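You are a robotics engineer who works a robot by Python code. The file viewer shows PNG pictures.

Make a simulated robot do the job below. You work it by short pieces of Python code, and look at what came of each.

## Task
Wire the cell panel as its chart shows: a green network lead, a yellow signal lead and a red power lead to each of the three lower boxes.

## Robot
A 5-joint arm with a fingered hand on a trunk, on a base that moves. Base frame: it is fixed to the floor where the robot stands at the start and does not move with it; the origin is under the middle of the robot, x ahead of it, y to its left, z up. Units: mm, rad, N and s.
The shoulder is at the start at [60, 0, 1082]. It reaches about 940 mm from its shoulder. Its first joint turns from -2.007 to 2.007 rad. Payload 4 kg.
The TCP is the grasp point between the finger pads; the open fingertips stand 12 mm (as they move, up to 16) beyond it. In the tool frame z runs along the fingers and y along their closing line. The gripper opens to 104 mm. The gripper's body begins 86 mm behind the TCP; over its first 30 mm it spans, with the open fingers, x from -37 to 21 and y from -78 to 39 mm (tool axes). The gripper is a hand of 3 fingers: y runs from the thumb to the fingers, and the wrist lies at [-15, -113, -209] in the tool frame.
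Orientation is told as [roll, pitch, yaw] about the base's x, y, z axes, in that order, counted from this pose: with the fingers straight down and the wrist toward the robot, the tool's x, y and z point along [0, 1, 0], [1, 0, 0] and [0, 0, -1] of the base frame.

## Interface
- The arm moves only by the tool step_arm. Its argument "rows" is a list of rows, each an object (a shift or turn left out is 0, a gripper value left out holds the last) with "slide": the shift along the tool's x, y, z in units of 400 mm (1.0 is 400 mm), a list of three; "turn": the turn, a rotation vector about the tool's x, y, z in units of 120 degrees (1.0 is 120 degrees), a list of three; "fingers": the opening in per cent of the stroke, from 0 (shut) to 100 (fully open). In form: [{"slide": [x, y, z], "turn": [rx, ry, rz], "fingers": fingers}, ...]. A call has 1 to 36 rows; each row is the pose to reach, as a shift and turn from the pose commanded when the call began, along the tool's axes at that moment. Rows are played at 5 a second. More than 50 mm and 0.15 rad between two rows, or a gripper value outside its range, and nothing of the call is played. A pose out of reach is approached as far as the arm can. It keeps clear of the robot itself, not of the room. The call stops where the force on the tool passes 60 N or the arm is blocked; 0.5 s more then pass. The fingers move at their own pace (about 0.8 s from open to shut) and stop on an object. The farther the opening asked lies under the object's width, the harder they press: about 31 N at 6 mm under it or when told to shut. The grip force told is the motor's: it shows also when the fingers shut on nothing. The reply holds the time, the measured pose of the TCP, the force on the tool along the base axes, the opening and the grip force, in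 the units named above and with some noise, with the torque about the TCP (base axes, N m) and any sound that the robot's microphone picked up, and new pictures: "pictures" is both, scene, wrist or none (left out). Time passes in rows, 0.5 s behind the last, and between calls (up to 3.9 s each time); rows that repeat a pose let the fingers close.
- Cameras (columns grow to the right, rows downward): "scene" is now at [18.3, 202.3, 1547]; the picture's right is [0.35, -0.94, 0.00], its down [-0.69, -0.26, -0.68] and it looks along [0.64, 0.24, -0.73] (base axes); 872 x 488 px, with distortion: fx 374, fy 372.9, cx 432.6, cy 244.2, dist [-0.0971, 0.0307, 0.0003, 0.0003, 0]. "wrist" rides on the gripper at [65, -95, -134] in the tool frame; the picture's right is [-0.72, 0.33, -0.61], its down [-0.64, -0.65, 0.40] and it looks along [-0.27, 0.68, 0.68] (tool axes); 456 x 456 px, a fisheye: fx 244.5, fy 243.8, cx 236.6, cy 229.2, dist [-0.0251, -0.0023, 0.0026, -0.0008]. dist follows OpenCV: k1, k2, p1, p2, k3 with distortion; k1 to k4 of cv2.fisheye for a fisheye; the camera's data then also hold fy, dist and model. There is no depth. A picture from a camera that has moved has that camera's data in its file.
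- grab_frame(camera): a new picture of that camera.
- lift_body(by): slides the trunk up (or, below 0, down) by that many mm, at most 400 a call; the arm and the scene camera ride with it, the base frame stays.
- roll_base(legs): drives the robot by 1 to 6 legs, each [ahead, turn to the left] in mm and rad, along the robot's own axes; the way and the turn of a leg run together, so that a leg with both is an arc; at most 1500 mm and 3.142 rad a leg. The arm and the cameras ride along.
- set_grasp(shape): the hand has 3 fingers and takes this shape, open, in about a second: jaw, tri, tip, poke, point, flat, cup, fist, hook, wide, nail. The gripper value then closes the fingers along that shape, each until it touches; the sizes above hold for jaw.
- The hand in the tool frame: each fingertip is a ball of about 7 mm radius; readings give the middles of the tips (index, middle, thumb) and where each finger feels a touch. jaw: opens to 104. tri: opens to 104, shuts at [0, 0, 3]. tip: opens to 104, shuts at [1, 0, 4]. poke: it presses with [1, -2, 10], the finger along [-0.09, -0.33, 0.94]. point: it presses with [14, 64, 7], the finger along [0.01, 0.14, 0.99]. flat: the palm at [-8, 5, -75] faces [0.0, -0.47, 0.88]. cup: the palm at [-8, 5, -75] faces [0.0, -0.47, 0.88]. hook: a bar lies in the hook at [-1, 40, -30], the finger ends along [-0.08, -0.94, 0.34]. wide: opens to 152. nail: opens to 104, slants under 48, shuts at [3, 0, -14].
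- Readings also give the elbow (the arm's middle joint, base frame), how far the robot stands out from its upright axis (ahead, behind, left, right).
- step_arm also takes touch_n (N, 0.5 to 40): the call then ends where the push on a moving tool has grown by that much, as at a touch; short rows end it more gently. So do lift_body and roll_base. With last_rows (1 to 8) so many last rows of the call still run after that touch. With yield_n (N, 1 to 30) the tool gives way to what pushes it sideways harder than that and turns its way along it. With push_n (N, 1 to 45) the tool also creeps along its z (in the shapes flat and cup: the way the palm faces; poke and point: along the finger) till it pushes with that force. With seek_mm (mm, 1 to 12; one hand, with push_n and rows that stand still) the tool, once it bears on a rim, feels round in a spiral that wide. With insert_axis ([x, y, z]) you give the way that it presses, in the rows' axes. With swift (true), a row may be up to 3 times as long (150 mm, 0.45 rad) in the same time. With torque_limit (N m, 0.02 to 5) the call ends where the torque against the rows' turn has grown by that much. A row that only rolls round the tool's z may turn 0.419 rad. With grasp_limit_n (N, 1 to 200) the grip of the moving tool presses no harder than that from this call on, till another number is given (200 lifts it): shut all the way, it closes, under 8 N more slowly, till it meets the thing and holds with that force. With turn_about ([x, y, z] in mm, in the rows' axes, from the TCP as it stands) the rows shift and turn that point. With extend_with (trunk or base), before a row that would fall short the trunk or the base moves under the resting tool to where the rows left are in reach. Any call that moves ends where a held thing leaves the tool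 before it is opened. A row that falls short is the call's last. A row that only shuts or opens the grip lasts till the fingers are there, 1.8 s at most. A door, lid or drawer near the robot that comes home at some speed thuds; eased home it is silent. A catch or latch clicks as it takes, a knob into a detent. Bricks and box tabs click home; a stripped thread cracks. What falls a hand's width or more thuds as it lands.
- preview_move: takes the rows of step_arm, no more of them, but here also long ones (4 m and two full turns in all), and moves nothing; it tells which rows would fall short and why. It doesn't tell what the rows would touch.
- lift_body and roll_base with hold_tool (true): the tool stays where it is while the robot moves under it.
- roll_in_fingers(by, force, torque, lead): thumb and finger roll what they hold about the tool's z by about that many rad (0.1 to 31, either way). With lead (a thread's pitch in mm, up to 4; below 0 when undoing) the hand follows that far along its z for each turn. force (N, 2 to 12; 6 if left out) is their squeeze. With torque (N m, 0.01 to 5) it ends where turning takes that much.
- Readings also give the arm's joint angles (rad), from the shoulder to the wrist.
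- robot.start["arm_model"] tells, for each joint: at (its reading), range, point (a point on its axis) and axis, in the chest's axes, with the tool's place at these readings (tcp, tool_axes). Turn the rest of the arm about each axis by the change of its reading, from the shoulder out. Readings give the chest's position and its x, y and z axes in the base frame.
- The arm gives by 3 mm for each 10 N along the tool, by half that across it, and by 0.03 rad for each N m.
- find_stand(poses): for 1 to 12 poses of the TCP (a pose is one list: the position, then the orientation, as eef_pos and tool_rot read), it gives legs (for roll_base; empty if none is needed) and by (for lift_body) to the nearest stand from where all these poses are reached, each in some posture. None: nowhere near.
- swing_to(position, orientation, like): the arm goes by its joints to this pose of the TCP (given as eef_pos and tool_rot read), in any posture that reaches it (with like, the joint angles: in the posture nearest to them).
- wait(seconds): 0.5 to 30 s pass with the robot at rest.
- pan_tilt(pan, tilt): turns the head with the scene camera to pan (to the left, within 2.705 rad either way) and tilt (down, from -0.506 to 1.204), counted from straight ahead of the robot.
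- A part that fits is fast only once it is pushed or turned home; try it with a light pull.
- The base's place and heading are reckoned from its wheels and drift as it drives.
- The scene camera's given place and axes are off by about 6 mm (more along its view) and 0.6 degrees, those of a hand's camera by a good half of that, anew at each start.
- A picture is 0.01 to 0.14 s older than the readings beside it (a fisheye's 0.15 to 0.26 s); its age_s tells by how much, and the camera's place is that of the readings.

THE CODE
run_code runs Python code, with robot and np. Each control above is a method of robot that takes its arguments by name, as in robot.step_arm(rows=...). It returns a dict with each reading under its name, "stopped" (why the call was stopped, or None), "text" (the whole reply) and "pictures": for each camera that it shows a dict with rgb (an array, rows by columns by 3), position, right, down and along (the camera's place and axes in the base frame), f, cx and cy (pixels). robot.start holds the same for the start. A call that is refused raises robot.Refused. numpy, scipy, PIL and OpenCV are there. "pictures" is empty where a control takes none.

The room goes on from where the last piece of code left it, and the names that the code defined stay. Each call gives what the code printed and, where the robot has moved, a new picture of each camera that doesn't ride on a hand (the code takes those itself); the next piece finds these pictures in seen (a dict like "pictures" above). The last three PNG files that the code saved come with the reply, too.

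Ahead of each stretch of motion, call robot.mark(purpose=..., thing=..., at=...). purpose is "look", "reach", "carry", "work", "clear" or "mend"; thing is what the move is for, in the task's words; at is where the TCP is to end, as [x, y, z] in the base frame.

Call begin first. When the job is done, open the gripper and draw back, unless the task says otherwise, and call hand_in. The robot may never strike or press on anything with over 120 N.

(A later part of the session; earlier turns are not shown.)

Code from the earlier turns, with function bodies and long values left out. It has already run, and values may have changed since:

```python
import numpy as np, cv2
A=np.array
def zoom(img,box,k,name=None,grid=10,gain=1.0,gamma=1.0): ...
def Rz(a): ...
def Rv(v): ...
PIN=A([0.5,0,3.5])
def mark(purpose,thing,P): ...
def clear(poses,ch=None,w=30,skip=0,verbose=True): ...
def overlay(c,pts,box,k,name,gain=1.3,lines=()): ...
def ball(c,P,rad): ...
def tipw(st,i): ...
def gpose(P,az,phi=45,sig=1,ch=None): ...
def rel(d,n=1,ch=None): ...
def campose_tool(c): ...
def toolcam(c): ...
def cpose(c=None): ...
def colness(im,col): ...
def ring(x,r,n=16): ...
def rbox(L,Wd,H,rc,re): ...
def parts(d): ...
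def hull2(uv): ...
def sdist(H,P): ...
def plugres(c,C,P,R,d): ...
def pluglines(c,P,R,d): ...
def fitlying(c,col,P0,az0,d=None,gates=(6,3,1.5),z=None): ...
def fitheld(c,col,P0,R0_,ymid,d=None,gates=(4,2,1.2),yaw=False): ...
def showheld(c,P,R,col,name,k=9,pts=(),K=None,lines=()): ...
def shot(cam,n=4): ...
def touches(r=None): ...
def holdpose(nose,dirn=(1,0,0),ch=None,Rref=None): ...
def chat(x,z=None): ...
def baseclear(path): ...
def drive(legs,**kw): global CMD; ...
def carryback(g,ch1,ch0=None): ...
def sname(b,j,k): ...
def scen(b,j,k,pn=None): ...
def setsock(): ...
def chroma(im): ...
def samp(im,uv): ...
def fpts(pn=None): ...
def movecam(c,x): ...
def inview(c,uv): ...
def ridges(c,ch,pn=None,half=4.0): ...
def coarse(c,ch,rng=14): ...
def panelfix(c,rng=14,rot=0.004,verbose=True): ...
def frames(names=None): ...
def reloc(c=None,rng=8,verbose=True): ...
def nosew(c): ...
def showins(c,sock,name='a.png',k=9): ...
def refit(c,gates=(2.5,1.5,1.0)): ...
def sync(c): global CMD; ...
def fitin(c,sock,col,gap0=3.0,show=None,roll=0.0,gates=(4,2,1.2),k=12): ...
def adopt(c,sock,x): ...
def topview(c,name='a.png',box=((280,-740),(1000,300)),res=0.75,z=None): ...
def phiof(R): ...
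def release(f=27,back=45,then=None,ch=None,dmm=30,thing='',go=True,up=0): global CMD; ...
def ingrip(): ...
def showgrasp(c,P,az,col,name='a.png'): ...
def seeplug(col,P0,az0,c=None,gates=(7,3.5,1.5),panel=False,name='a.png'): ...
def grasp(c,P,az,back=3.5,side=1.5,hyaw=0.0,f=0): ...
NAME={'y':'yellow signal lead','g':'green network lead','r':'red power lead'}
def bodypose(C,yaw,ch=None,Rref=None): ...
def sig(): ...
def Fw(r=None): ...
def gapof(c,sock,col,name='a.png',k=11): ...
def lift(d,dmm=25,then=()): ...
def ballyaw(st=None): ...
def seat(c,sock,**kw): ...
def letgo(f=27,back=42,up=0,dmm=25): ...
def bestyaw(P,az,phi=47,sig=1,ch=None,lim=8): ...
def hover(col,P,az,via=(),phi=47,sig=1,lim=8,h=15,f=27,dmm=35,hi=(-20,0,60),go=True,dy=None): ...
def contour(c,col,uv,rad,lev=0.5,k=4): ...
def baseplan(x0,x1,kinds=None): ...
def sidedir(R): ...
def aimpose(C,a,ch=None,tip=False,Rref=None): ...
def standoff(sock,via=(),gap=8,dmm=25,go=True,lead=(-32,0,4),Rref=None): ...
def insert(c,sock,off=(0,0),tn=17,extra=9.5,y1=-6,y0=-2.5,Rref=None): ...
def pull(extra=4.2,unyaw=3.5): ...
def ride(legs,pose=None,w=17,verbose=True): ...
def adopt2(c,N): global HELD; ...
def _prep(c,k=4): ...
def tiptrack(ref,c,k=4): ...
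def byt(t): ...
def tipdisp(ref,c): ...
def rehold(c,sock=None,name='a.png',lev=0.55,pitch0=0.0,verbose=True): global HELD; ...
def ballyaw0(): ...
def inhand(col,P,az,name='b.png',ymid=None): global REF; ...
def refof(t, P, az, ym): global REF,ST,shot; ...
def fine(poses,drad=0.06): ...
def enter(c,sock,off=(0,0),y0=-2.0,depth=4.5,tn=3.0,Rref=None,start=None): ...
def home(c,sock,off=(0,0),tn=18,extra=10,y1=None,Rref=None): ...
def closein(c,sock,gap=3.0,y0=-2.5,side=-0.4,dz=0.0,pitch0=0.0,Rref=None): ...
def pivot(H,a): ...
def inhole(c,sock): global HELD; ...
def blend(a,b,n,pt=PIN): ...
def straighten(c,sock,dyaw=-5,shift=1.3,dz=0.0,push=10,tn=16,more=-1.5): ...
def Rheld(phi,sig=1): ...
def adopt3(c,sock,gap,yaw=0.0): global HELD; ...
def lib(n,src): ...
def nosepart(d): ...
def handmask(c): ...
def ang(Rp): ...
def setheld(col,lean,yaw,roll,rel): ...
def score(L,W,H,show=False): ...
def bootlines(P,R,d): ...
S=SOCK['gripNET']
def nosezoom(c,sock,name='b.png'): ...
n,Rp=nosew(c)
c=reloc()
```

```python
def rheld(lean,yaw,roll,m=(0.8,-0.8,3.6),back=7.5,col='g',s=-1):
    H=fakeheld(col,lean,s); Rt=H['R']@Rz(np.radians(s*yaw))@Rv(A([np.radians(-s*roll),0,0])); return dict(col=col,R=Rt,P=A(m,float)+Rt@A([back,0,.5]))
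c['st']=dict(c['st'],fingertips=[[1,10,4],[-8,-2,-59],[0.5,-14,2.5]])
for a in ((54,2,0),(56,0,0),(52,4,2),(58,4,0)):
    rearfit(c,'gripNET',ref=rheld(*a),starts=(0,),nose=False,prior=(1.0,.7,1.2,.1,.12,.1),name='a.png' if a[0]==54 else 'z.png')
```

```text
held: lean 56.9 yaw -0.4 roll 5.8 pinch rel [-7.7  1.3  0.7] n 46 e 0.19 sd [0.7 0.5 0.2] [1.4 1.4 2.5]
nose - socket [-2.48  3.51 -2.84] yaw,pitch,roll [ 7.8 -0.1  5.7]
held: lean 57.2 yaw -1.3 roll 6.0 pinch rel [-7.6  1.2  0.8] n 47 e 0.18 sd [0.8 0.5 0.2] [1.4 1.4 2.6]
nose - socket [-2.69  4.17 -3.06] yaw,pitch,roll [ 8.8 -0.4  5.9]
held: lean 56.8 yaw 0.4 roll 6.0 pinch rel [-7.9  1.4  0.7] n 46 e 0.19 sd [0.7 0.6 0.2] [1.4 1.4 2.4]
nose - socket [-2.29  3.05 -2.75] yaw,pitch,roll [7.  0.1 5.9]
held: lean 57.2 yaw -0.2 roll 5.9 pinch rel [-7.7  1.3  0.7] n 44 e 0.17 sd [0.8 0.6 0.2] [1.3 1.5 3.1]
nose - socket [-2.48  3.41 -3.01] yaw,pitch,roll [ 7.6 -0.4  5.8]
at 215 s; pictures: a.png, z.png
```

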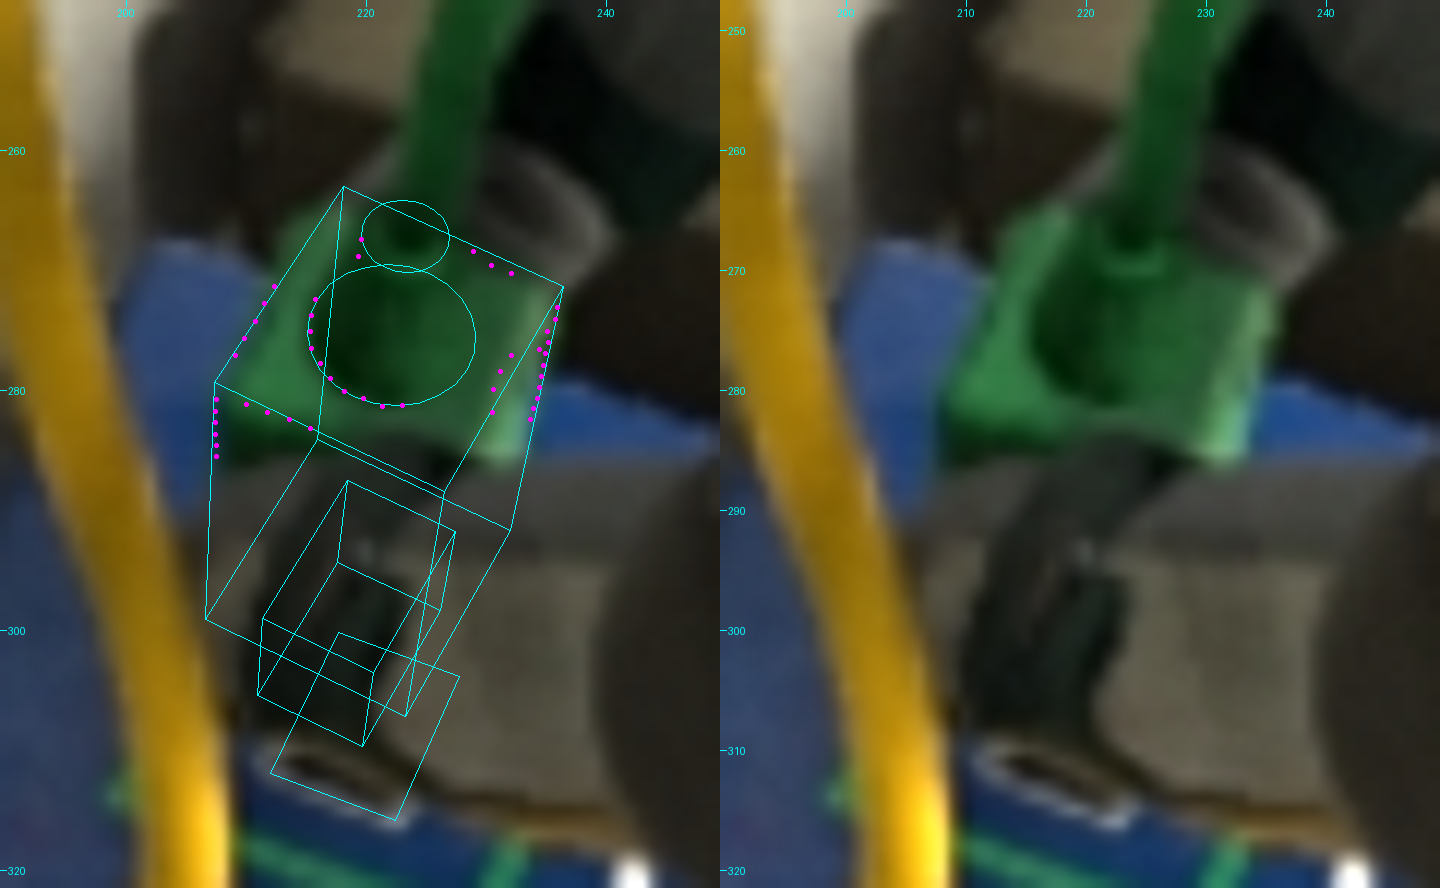

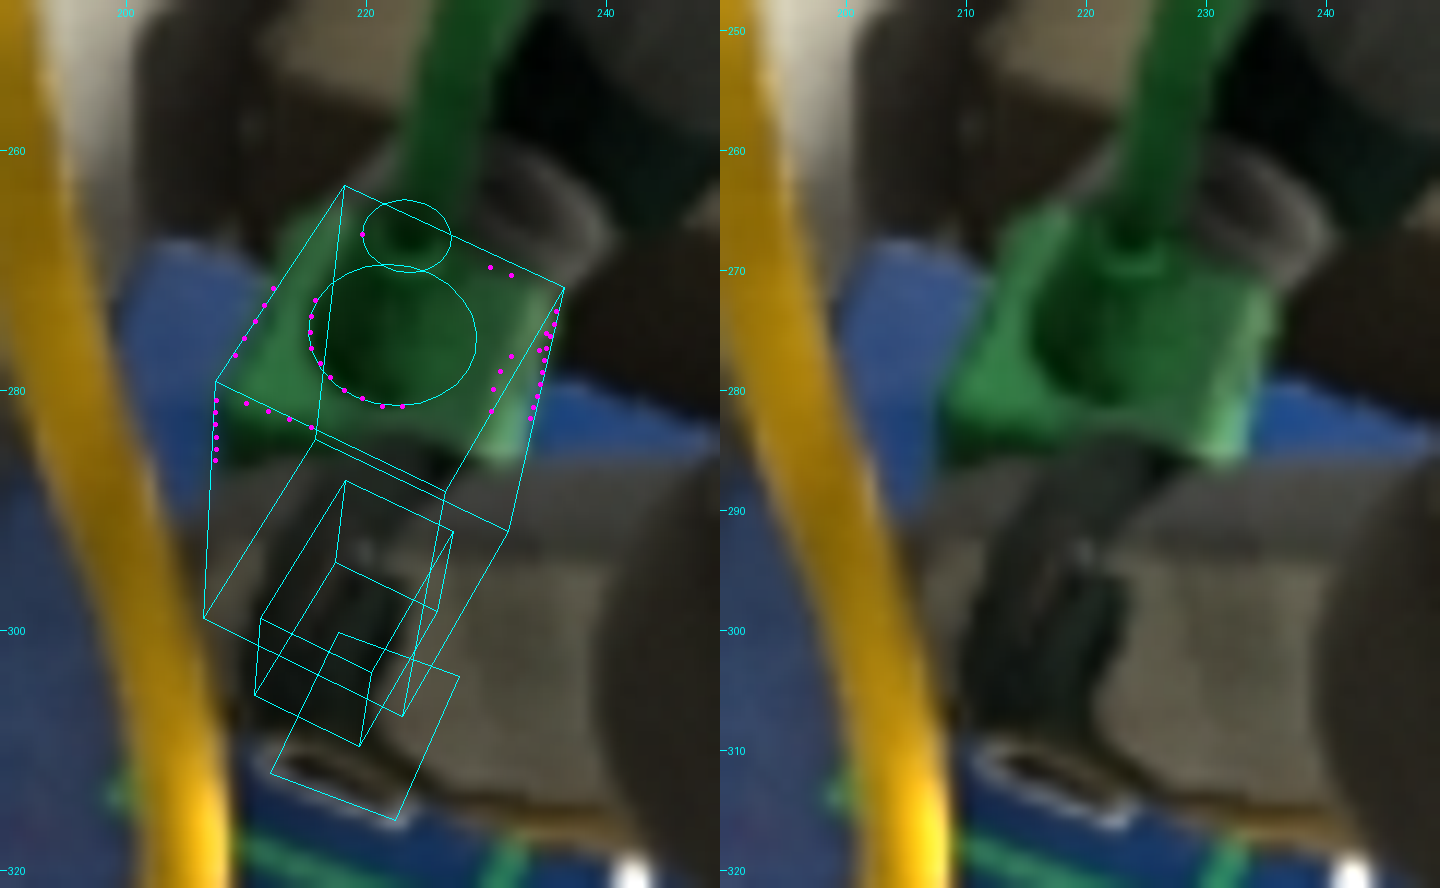

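```python
fr=[robot.grab_frame(camera='wrist') for _ in range(6)]
print([np.abs(cv2.blur(f['pictures']['wrist']['rgb'][255:315,200:245].astype(np.float32),(3,3))-cv2.blur(fr[0]['pictures']['wrist']['rgb'][255:315,200:245].astype(np.float32),(3,3))).mean().round(1) for f in fr], fr[-1].get('fingertips'), fr[-1].get('clock'))
c['rgb']=np.mean([f['pictures']['wrist']['rgb'].astype(np.float32) for f in fr],0); c['fix']['rgb']=c['rgb']
lib(40,'''
def rearmulti(c,ref,n=40,sr=(.12,.08,.1),st=(1,1,1.3),seed=0,nose=False,prior=(1.2,.8,1.3,.2,.2,.15),extra=None):
    tc=toolcam(c); d=DIM[ref['col']]; rng=np.random.default_rng(seed); P0,Rt=ref['P'],ref['R']; m=A([-d['L']/2,0,0]); out=[]
    B=[E6[0],E6[1],E6[2]]+[np.r_[-np.cross(e,m),e] for e in np.eye(3)]; mk_=rearmask(c)
    for i in range(n):
        Ra=Rt@Rv(rng.normal(size=3)*sr*(i>0)); Pa=P0+Rt@(m+rng.normal(size=3)*st*(i>0)*[0,1,1])-Ra@m
        try: (Q,Rq),x,K,e,sd=edgefit(tc,Pa,Ra,d,B,iters=(2.5,1.5,1.0),prior=A(prior),mask=mk_,nose=nose,boot=True)
        except Exception: continue
        if len(K)>8: out.append((len(K)*(1-e/.6),Q,Rq))
    out.sort(key=lambda a:-a[0]); global HELD
    for sc,Q,Rq in out[:5][::-1]: HELD=dict(ref,P=Q,R=Rq); print('  %.1f'%sc,heldinfo())
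    return dict(HELD)
''')
Hb=rearmulti(c,rheld(55,0,-3),n=50); rearfit(c,'gripNET',ref=Hb,starts=(0,),nose=False,prior=(1.0,.7,1.2,.1,.12,.1))
```

```text
[np.float32(0.0), np.float32(0.7), np.float32(0.4), np.float32(2.9), np.float32(2.4), np.float32(3.9)] None None
  43.2 lean 58.9 yaw -7.0 roll 7.5 pinch rel [-7.6  0.3  1.1]
  43.7 lean 58.8 yaw -6.5 roll 6.9 pinch rel [-7.2  0.6  1. ]
  44.6 lean 59.0 yaw -7.2 roll 8.0 pinch rel [-8.1  0.   1.2]
  44.7 lean 58.8 yaw -6.7 roll 7.0 pinch rel [-7.2  0.6  1. ]
  45.0 lean 58.6 yaw -7.1 roll 7.0 pinch rel [-7.5  0.3  1. ]
held: lean 58.9 yaw -7.0 roll 7.2 pinch rel [-7.4  0.4  1.1] n 61 e 0.14 sd [0.9 0.4 0.2] [1.2 0.7 1.1]
nose - socket [-3.72  8.31 -4.23] yaw,pitch,roll [14.4 -2.   7.4]
at 215 s; pictures: a.png
```

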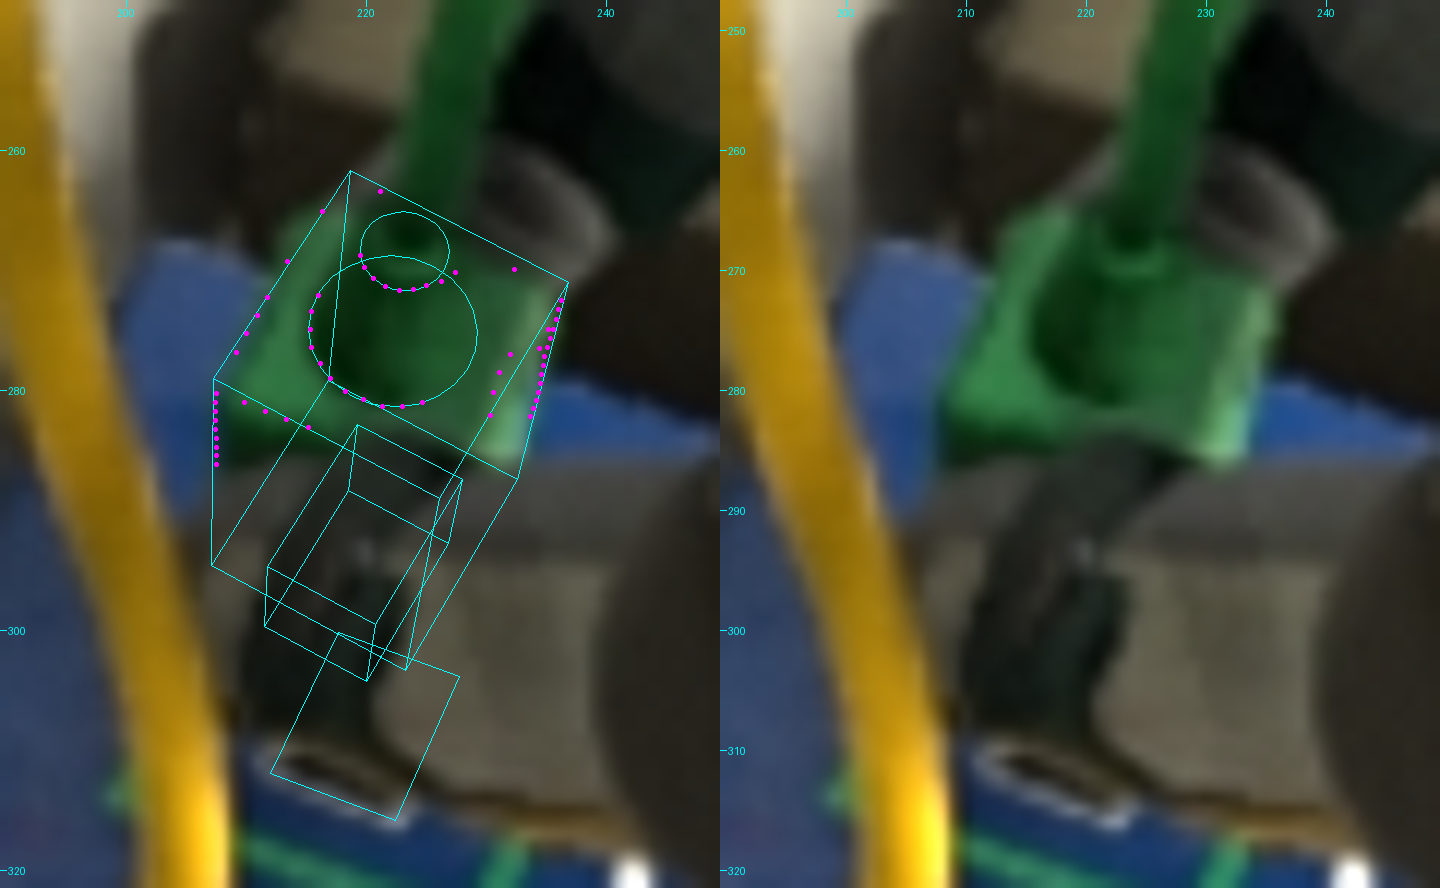

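```python
mark('work',NAME['g'],S+[-30,0,0])
ok=nudge2(c,[(-0.5,-3,1.5,.6,-.8),(-0.5,-6.5,3,1.2,-1.6),(0.3,-9,3.8,1.5,-2),(2,-9.3,3.8,1.5,-2),(3.6,-9.3,3.8,1.5,-2),(5,-9.0,3.8,1.5,-2),(6.2,-8.2,3.8,1.5,-2),(6.4,-6.7,3.8,1.5,-2),(6.4,-5.2,3.8,1.5,-2)],tn=9)
c=reloc(); print('pinch',(c['tool'][0]+c['tool'][1]@PIN).round(1)); nosezoom(c,'gripNET')
```

```text
hand turns [-7.2  2.1  1.4] reach 0.919
t 217.3 pinch [ 659.5 -197.3  895.6] F [-2.7  0.3 -0.1] M [-0.01  0.03  0.04] w 5.6 g 30.9 tips [[0.7, 9.7, 4.6], [-7.9, -2.5, -58.9], [6.2, -13.8, 3.1]] stop None
    touch: [[2.1, 6.0, 4.4], -, [4.6, -9.4, 2.4]]
    joints allow a turn about the tool's z of: [0.0, 0.0]
    err to aim [-1.1  1.3 -0.2] [ 0.07  0.29 -0.15]
panel n 125 med px 0.05 shift [-0.4 -0.4 -0.3] rot [ 0.18 -0.07  0.03] sd [0.2  0.38 0.41]
pinch [ 659.3 -198.1  895.4]
at 217 s; pictures: scene, b.png
```

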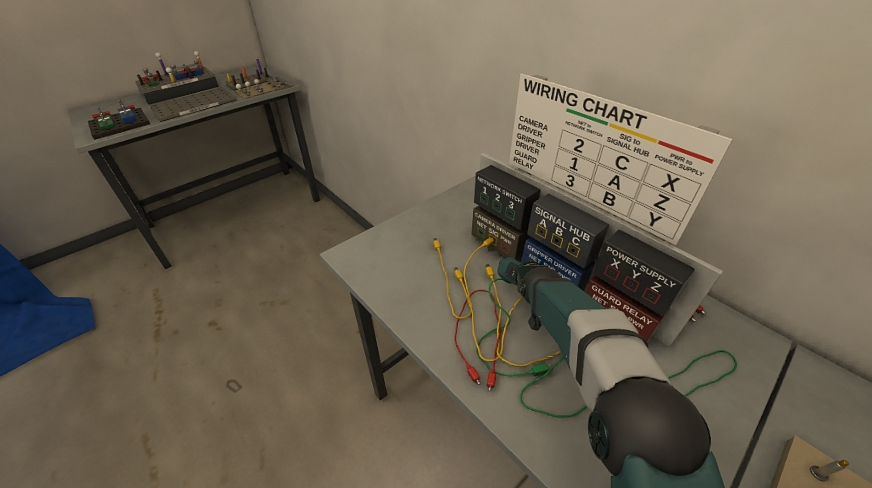

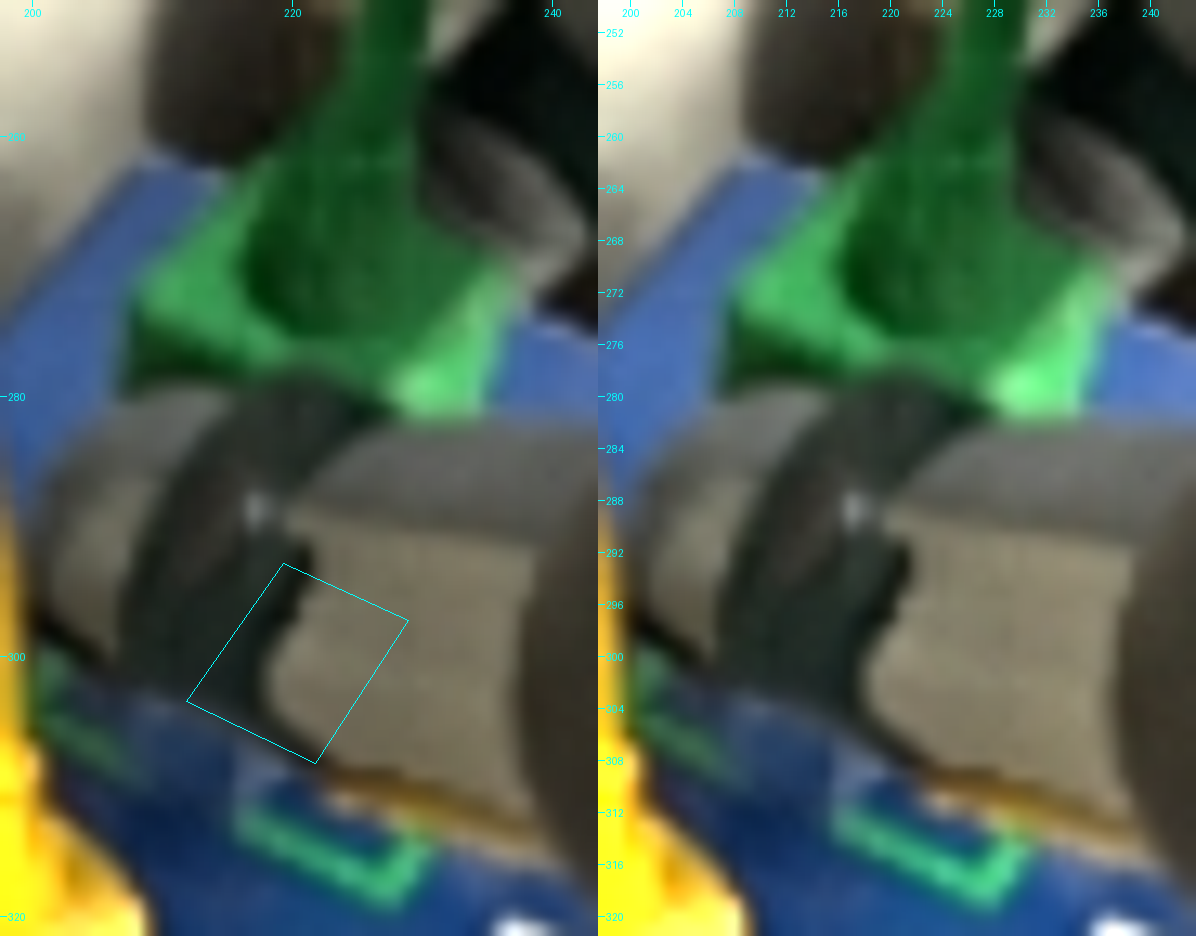

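```python
ok=nudge2(c,[(0.7,0.6,0,1,0),(1.1,1.6,0,2,0),(1.2,2.8,0,3,0),(1.2,4,0,3.5,0),(1.4,4.9,0,3.5,0),(1.8,5.5,0,3.5,0),(2.4,6.0,0,3.5,0),(3.2,6.3,0,3.5,0),(4.2,6.3,0,3.5,0),(5.4,6.0,0,3.5,0)],tn=9)
c=reloc(); print('pinch',(c['tool'][0]+c['tool'][1]@PIN).round(1)); nosezoom(c,'gripNET')
```

```text
hand turns [-7.3  0.2  3.5] reach 0.949
t 219.6 pinch [ 660.  -192.8  896.7] F [-8.8 -1.8  0.1] M [-0.02  0.06 -0.16] w 6.1 g 30.8 tips [[0.7, 11.3, 4.9], [-7.9, -2.5, -58.9], [3.4, -11.8, 1.8]] stop stopped in row 9: the force on the tool changed by as much as was asked; the commanded pose now lies on the row's line, as far along as the tool got
    touch: [[2.3, 8.5, 4.8], -, [3.0, -8.3, 3.3]]
    joints allow a turn about the tool's z of: [0.0, 0.0]
    stopped in row 9: the force on the tool changed by as much as was asked; the commanded pose now lies on the row's line, as far along as the tool got
    err to aim [-4.7 -0.7  1.4] [-0.13  0.18  0.17]
panel n 121 med px 0.06 shift [ 0.3 -0.3 -0.1] rot [ 0.2  -0.09  0.09] sd [0.19 0.3  0.4 ]
pinch [ 660.2 -193.6  896.7]
at 220 s; pictures: scene, b.png
```

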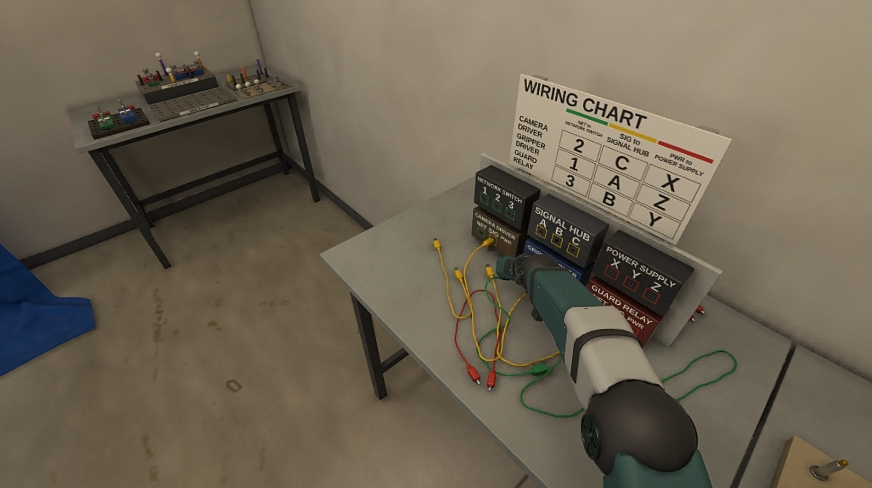

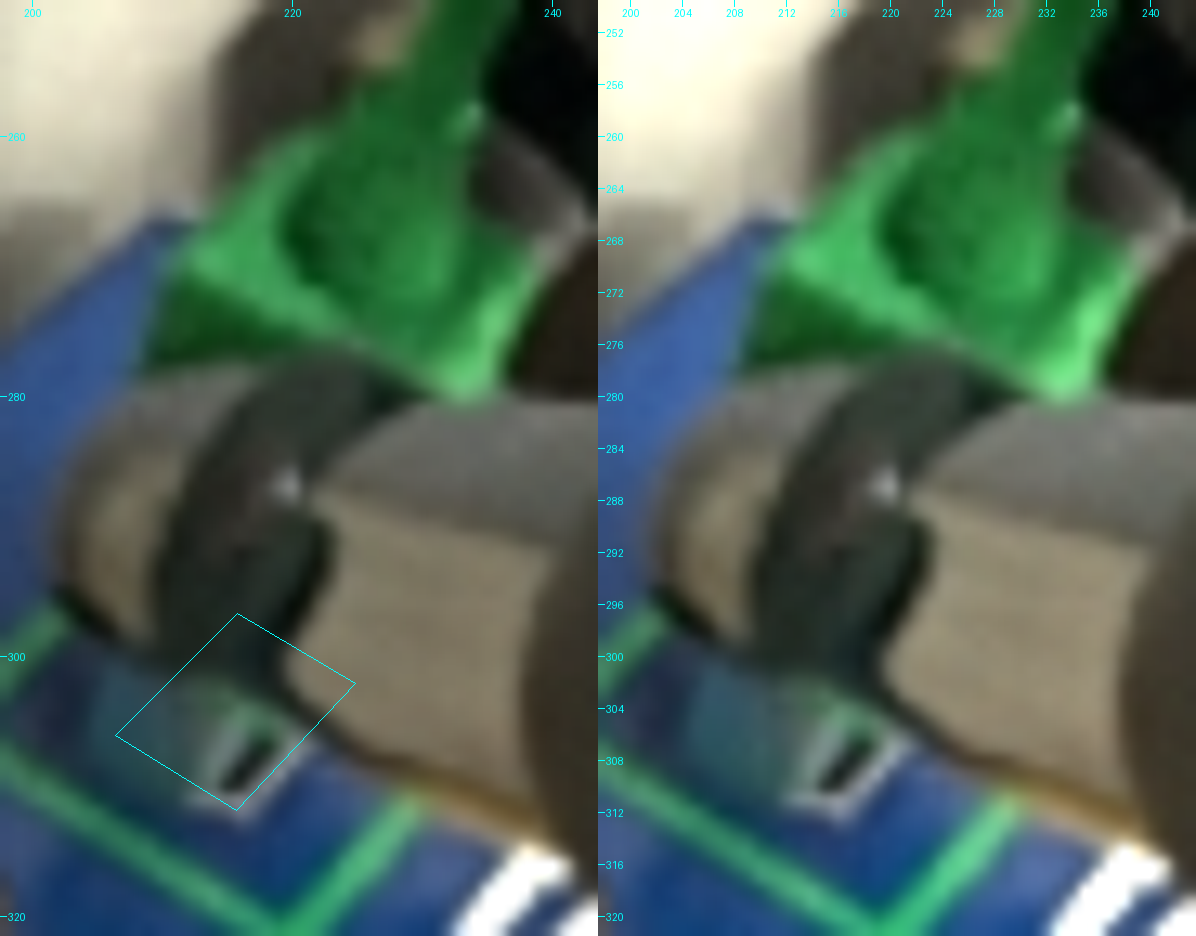

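```python
ok=nudge2(c,[(-2.5,0,0,0,0),(-4.2,0.2,0.1,.7,1.5),(-4.2,0.5,0.3,1.5,3),(-2.8,0.6,0.3,1.5,3),(-1.2,0.8,0,1.5,3),(0.5,1.0,-0.3,1.5,3),(2.2,1.1,-0.6,1.5,3)],tn=12)
c=reloc(); print('pinch',(c['tool'][0]+c['tool'][1]@PIN).round(1)); nosezoom(c,'gripNET')
```

```text
hand turns [ 0.7 -3.   1.5] reach 0.939
t 221.6 pinch [ 661.7 -190.8  896.1] F [-0.1 -0.6  0.2] M [ 0.07 -0.01 -0.02] w 0.0 g 0.0 tips [[4.0, -7.8, -0.4], [-8.6, -4.4, -47.5], [-6.7, 1.0, -0.5]] stop stopped in row 8: the held thing left the tool; the commanded pose is now the measured one
    joints allow a turn about the tool's z of: [0.0, -0.349]
    stopped in row 8: the held thing left the tool; the commanded pose is now the measured one
    err to aim [-0.7  1.7  0. ] [ 0.17  0.21 -0.14]
panel n 133 med px 0.07 shift [ 0.1  0.2 -0.3] rot [ 0.24 -0.15 -0.04] sd [0.21 0.3  0.37]
pinch [ 661.7 -191.3  894.8]
at 223 s; pictures: scene, b.png
```

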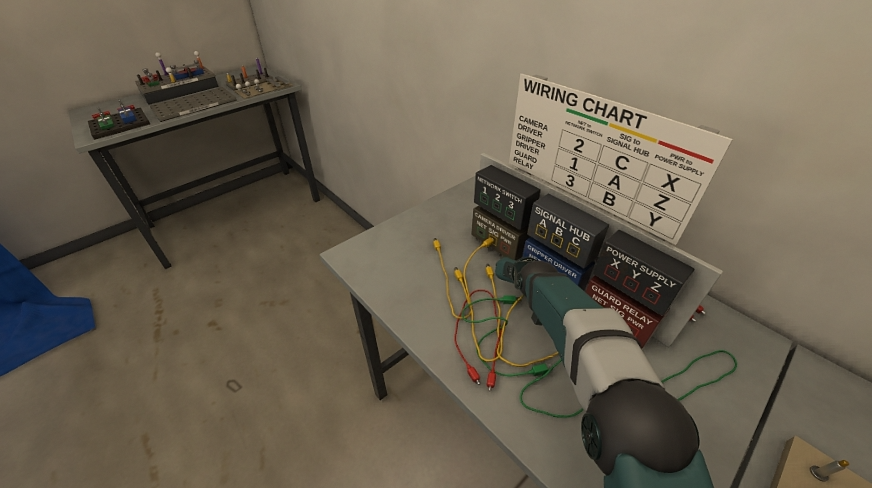

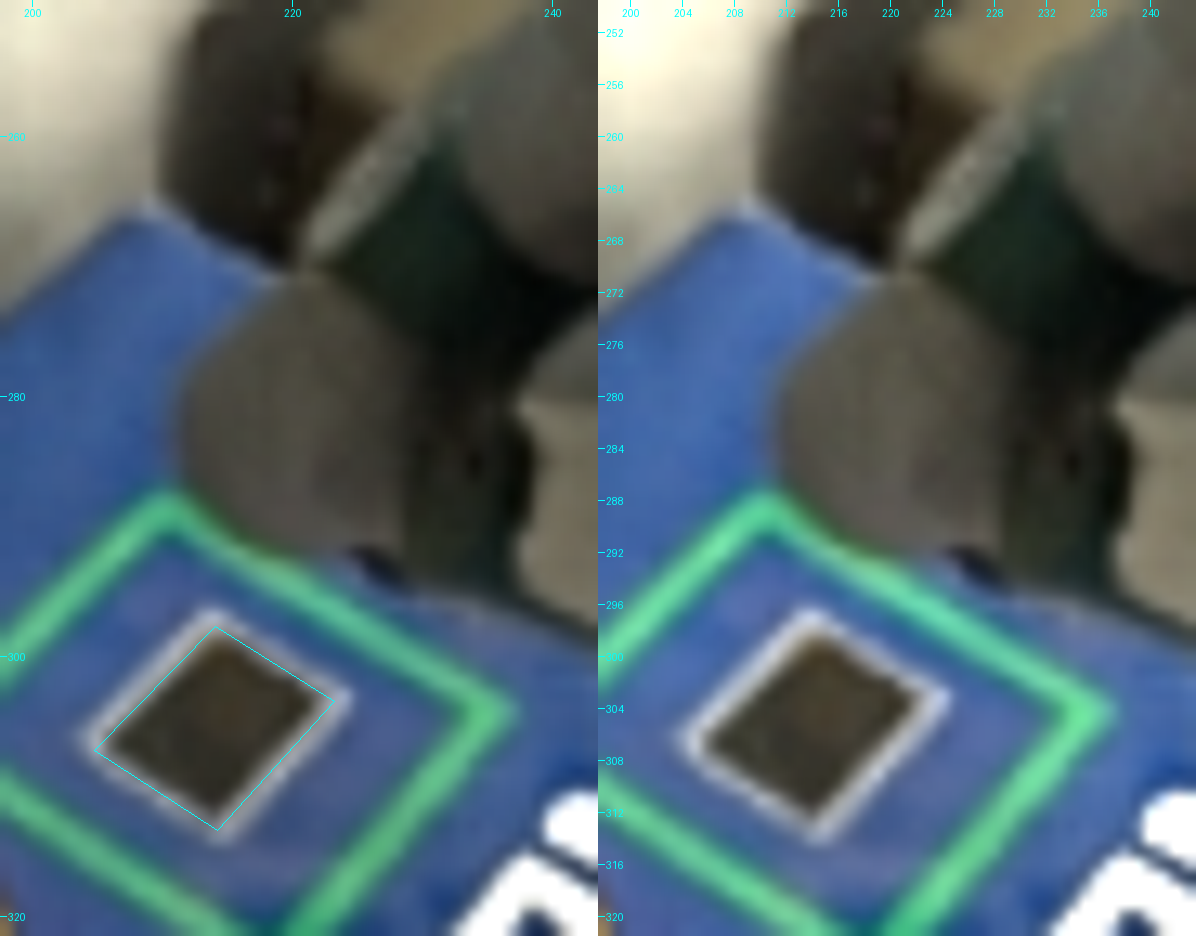

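```python
import glob, inspect
import ast
DEFS={}
for f in sorted(glob.glob('lib*.py'),key=lambda s:int(s[3:-3])):
    src=open(f).read()
    for n in ast.parse(src).body:
        if isinstance(n,ast.FunctionDef): DEFS[n.name]=(f,ast.get_source_segment(src,n))
def src_(*names):
    for n in names: print(DEFS[n][1] if n in DEFS else '?? '+n)
print({k:(v[0][3:-3],len(v[1])) for k,v in DEFS.items()})
```

```text
{'unit': ('0', 66), 'camR': ('0', 65), 'camK': ('0', 72), 'proj': ('0', 610), 'ray': ('0', 737), 'onplane': ('0', 131), 'onz': ('0', 54), 'tri': ('0', 230), 'zoom': ('0', 713), 'unz': ('0', 61), 'Rz': ('1', 54), 'Ry': ('1', 54), 'Rv': ('1', 48), 'rv': ('1', 48), 'rpy2R': ('1', 59), 'R2rpy': ('1', 60), 'fk': ('1', 246), '_pl': ('1', 88), 'ik': ('1', 635), 'qmargin': ('1', 60), 'upd': ('1', 44), 'pose': ('1', 82), 'chest': ('1', 106), 'joints': ('1', 59), 'mkrow': ('1', 173), 'cmask': ('2', 280), 'blobs': ('2', 415), 'setloc': ('3', 52), 'wpose': ('3', 55), 'wchest': ('3', 59), 'toB': ('3', 39), 'stand': ('3', 88), 'wcam': ('3', 194), 'Rgrasp': ('3', 173), 'wik': ('3', 75), 'wfk': ('3', 74), 'fit5': ('3', 524), 'snap5': ('3', 298), 'dense': ('3', 631), 'timed': ('3', 680), 'cmdpose': ('3', 83), 'brief': ('3', 504), 'play': ('3', 781), 'mark': ('3', 96), 'shot': ('6', 609), 'info': ('3', 121), 'spl': ('4', 562), 'boxd': ('4', 124), 'obstacles': ('4', 363), 'handsph': ('4', 444), 'clear': ('4', 741), 'campose_tool': ('5', 106), 'toolcam': ('5', 174), 'cpose': ('5', 154), 'colness': ('5', 264), 'contour': ('14', 383), 'ring': ('5', 120), 'rbox': ('5', 365), 'parts': ('5', 132), 'nosepart': ('21', 208), 'hull2': ('5', 49), 'sdist': ('5', 251), 'plugres': ('5', 96), 'pluglines': ('5', 168), 'touches': ('6', 59), 'holdpose': ('6', 410), 'chat': ('6', 89), 'baseclear': ('6',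 389), 'drive': ('6', 225), 'setsock': ('7', 60), 'sname': ('7', 109), 'scen': ('7', 118), 'chroma': ('7', 108), 'samp': ('7', 239), 'fpts': ('7', 171), 'movecam': ('7', 144), 'inview': ('7', 208), 'ridges': ('7', 771), 'coarse': ('7', 556), 'panelfix': ('7', 790), 'frames': ('7', 139), 'reloc': ('8', 415), 'nosew': ('8', 124), 'showins': ('8', 359), 'refit': ('8', 258), 'phiof': ('9', 51), 'release': ('9', 450), 'ingrip': ('9', 175), 'showgrasp': ('9', 289), 'seeplug': ('25', 876), 'grasp': ('24', 568), 'inhand': ('18', 213), 'bodypose': ('10', 244), 'sig': ('10', 47), 'standoff': ('15', 512), 'Fw': ('10', 83), 'insert': ('15', 738), 'pull': ('15', 518), 'gapof': ('10', 848), 'lift': ('10', 221), 'rehold': ('18', 1515), 'seat': ('12', 216), 'ballyaw': ('12', 165), 'letgo': ('13', 235), 'bestyaw': ('13', 448), 'hover': ('13', 580), 'baseplan': ('14', 590), 'sidedir': ('15', 60), 'aimpose': ('15', 439), 'ride': ('15', 594), 'enter': ('19', 431), 'home': ('19', 873), 'adopt2': ('16', 484), '_prep': ('17', 229), 'tiptrack': ('17', 577), 'tipdisp': ('18', 450), 'ballyaw0': ('18', 67), 'fine': ('19', 282), 'pivot': ('20', 231), 'inhole': ('20', 268), 'upright': ('22', 189), 'holdcheck': ('22', 307), 'legsto': ('22', 423), 'fakeheld': ('22', 165), 'legs2': ('23', 782), 'levelphi': ('23', 347), 'flatpose': ('24', 240), 'leanof': ('24', 68), 'turnflat': ('24', 579), 'edgefit': ('36', 3004), 'handmask': ('27', 475), 'boxlines': ('25', 384), 'showbox': ('25', 462), 'heldinfo': ('26', 253), 'refitg': ('26', 1170), 'dirn': ('27', 75), 'aim2': ('27', 80), 'levelaim': ('28', 247), 'fitin': ('29', 1094), 'nudge': ('30', 499), 'tug': ('31', 507), 'standfor': ('32', 451), 'jpose': ('32', 107), 'descend': ('34', 491), 'ontable': ('33', 271), 'shut': ('34', 98), 'bootobs': ('37', 1543), 'rearfit':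 ('37', 1415), 'rearmask': ('37', 211), 'rearin': ('38', 1411), 'nudge2': ('39', 568), 'rearmulti': ('40', 813)}
at 223 s; pictures: none, as the robot has not moved
```

```python
src_('upd','brief','reloc','sync','cmdpose','wpose','stand','wchest','info','wik','wfk','fit5','snap5','spl','dense','timed','fine','clear','mark')
```

```text
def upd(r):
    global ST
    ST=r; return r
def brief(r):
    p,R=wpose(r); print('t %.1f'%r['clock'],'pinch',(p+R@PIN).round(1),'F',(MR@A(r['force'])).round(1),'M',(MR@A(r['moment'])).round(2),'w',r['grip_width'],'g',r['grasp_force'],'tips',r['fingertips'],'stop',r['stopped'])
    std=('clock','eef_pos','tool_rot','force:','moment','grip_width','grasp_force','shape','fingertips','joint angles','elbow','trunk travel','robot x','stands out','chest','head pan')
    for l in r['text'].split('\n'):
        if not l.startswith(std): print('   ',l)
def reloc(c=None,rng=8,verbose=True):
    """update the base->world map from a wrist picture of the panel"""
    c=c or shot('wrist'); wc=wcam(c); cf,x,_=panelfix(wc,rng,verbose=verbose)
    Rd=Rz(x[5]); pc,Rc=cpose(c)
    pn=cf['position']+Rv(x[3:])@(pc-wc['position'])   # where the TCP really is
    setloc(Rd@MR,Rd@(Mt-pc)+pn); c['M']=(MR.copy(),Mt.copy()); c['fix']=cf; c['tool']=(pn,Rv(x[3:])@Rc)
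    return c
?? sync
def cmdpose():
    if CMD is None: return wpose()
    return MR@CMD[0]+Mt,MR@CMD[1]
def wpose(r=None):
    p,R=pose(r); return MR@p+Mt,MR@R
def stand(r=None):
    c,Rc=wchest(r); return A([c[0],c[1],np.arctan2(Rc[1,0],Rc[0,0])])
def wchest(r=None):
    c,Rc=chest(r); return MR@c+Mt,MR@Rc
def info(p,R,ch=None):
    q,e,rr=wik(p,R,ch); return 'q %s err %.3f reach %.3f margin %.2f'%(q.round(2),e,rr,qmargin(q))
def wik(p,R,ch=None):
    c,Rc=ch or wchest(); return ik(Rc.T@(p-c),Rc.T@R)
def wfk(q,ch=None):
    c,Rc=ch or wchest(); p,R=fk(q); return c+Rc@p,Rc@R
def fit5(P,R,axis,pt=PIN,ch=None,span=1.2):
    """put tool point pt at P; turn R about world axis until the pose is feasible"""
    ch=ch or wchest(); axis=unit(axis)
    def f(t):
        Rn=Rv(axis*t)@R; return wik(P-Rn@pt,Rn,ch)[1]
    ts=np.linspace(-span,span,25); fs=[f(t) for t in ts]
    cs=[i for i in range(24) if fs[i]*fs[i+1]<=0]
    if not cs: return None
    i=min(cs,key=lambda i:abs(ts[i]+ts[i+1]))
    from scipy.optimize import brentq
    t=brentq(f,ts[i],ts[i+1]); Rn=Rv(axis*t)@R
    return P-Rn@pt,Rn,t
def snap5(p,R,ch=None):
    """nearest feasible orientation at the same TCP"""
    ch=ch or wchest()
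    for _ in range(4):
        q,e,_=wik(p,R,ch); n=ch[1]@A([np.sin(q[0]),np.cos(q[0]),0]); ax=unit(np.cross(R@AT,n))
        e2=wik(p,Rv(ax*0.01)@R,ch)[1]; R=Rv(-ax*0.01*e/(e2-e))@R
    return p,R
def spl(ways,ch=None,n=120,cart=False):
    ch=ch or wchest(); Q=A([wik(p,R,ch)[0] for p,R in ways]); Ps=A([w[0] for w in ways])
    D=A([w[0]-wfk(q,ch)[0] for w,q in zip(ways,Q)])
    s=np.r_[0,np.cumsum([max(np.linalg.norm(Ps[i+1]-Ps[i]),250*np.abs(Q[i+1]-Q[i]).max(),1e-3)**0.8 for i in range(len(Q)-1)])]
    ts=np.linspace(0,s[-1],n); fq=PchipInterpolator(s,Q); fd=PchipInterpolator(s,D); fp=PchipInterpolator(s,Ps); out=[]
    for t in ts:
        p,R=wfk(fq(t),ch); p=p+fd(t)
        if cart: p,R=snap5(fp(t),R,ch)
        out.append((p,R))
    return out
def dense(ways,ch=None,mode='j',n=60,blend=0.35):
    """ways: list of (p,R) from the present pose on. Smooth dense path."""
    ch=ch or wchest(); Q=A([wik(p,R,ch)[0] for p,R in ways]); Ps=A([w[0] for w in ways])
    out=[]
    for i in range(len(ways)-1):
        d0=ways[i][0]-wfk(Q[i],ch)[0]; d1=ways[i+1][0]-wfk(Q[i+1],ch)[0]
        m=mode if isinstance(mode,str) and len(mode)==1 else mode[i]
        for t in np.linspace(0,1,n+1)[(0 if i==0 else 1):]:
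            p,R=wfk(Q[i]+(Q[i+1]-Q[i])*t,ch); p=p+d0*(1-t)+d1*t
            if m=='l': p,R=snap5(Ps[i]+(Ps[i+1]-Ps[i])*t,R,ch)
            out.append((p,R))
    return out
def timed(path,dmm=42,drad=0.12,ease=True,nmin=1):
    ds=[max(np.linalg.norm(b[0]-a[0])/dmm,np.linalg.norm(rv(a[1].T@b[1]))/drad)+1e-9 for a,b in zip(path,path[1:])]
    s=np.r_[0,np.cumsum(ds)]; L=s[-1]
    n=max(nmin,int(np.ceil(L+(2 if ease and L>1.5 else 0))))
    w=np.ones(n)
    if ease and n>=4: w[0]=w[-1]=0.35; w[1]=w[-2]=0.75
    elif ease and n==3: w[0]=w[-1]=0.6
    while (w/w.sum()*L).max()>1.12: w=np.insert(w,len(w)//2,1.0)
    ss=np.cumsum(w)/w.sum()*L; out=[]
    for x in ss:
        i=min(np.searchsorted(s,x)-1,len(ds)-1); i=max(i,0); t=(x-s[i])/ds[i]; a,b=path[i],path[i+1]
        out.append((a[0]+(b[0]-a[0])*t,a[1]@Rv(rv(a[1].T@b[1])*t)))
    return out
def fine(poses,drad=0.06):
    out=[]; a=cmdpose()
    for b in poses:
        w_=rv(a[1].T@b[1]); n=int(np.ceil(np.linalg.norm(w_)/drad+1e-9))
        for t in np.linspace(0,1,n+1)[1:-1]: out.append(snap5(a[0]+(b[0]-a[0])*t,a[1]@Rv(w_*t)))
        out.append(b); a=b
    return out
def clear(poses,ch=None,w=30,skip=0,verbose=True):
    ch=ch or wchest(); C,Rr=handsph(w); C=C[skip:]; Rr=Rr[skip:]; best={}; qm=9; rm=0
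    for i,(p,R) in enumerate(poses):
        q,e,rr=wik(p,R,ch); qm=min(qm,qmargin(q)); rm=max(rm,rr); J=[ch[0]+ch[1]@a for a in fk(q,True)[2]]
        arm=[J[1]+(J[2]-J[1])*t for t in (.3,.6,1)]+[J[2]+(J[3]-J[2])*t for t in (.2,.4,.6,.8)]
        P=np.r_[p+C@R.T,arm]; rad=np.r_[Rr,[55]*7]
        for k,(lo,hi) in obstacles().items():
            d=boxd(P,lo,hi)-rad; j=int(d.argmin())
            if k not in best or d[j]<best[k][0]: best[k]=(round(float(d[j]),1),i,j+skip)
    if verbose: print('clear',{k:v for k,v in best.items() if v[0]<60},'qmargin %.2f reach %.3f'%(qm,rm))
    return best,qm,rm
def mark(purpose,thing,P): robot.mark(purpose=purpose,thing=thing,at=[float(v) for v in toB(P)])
at 223 s; pictures: none, as the robot has not moved
```

```python
src_('play','gpose','Rgrasp','hover','seeplug','grasp','descend','shut','lift','inhand')
```

```text
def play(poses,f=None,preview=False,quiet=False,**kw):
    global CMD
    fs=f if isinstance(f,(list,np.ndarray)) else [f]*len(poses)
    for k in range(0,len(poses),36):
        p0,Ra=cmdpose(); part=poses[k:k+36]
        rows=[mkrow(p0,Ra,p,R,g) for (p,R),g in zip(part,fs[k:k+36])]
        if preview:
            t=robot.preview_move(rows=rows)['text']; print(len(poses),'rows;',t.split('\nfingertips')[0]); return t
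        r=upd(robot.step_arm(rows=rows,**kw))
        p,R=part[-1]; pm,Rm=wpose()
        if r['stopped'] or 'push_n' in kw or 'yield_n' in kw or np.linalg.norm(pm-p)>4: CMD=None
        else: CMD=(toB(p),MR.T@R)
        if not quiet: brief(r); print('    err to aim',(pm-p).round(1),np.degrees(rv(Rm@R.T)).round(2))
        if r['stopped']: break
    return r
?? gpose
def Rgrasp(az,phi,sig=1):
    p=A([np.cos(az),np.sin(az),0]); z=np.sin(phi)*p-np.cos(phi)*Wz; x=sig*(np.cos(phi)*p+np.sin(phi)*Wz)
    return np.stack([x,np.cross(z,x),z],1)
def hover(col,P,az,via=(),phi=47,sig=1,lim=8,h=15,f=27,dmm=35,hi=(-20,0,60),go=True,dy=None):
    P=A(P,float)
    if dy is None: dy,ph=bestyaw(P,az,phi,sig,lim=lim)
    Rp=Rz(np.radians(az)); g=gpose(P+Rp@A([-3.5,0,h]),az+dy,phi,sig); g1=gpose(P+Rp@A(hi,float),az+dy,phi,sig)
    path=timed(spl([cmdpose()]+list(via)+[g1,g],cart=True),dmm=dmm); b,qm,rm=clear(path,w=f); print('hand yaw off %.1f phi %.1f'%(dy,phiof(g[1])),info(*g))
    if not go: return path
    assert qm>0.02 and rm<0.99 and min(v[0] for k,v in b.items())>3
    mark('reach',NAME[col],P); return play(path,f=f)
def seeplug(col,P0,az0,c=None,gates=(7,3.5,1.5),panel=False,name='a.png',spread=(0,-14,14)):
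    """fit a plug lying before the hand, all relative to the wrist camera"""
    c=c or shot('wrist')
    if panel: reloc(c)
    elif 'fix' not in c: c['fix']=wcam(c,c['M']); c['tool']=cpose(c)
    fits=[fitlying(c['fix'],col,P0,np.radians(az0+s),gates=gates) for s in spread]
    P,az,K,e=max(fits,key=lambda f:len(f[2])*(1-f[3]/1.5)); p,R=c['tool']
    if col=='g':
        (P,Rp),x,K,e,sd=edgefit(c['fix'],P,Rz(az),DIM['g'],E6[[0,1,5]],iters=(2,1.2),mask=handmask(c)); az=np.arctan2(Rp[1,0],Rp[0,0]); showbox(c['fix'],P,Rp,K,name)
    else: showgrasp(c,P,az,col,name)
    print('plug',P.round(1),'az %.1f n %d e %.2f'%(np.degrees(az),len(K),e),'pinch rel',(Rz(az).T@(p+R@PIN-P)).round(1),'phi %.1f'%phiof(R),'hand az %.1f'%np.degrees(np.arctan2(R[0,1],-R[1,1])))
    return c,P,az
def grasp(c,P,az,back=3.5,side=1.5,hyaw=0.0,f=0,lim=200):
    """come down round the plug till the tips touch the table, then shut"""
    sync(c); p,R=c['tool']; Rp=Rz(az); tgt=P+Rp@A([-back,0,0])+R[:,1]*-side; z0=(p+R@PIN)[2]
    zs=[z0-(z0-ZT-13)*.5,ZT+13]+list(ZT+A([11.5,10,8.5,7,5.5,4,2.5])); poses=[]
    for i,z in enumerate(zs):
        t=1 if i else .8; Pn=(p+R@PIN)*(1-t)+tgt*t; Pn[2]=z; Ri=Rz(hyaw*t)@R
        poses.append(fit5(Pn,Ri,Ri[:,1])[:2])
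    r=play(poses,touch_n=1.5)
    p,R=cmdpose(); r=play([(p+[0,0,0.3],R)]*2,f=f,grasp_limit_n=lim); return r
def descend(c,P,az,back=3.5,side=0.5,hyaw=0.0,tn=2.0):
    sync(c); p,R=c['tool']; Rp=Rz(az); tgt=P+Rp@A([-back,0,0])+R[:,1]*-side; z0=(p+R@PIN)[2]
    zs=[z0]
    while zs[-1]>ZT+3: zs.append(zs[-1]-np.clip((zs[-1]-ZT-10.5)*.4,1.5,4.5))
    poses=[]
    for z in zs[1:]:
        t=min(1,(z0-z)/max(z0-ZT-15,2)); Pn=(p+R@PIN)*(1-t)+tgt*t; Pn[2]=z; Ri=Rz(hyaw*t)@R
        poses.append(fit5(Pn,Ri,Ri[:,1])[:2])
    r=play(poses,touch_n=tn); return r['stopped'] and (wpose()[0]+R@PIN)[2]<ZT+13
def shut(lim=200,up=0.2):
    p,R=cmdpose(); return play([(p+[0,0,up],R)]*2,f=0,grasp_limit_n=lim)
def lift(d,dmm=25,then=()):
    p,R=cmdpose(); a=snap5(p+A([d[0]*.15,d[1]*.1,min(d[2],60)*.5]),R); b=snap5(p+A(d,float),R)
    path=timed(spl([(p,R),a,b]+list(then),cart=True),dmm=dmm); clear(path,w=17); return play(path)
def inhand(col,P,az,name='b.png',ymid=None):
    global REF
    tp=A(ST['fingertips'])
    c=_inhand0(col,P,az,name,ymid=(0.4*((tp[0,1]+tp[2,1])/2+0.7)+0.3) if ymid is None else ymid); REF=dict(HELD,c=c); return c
at 223 s; pictures: none, as the robot has not moved
```

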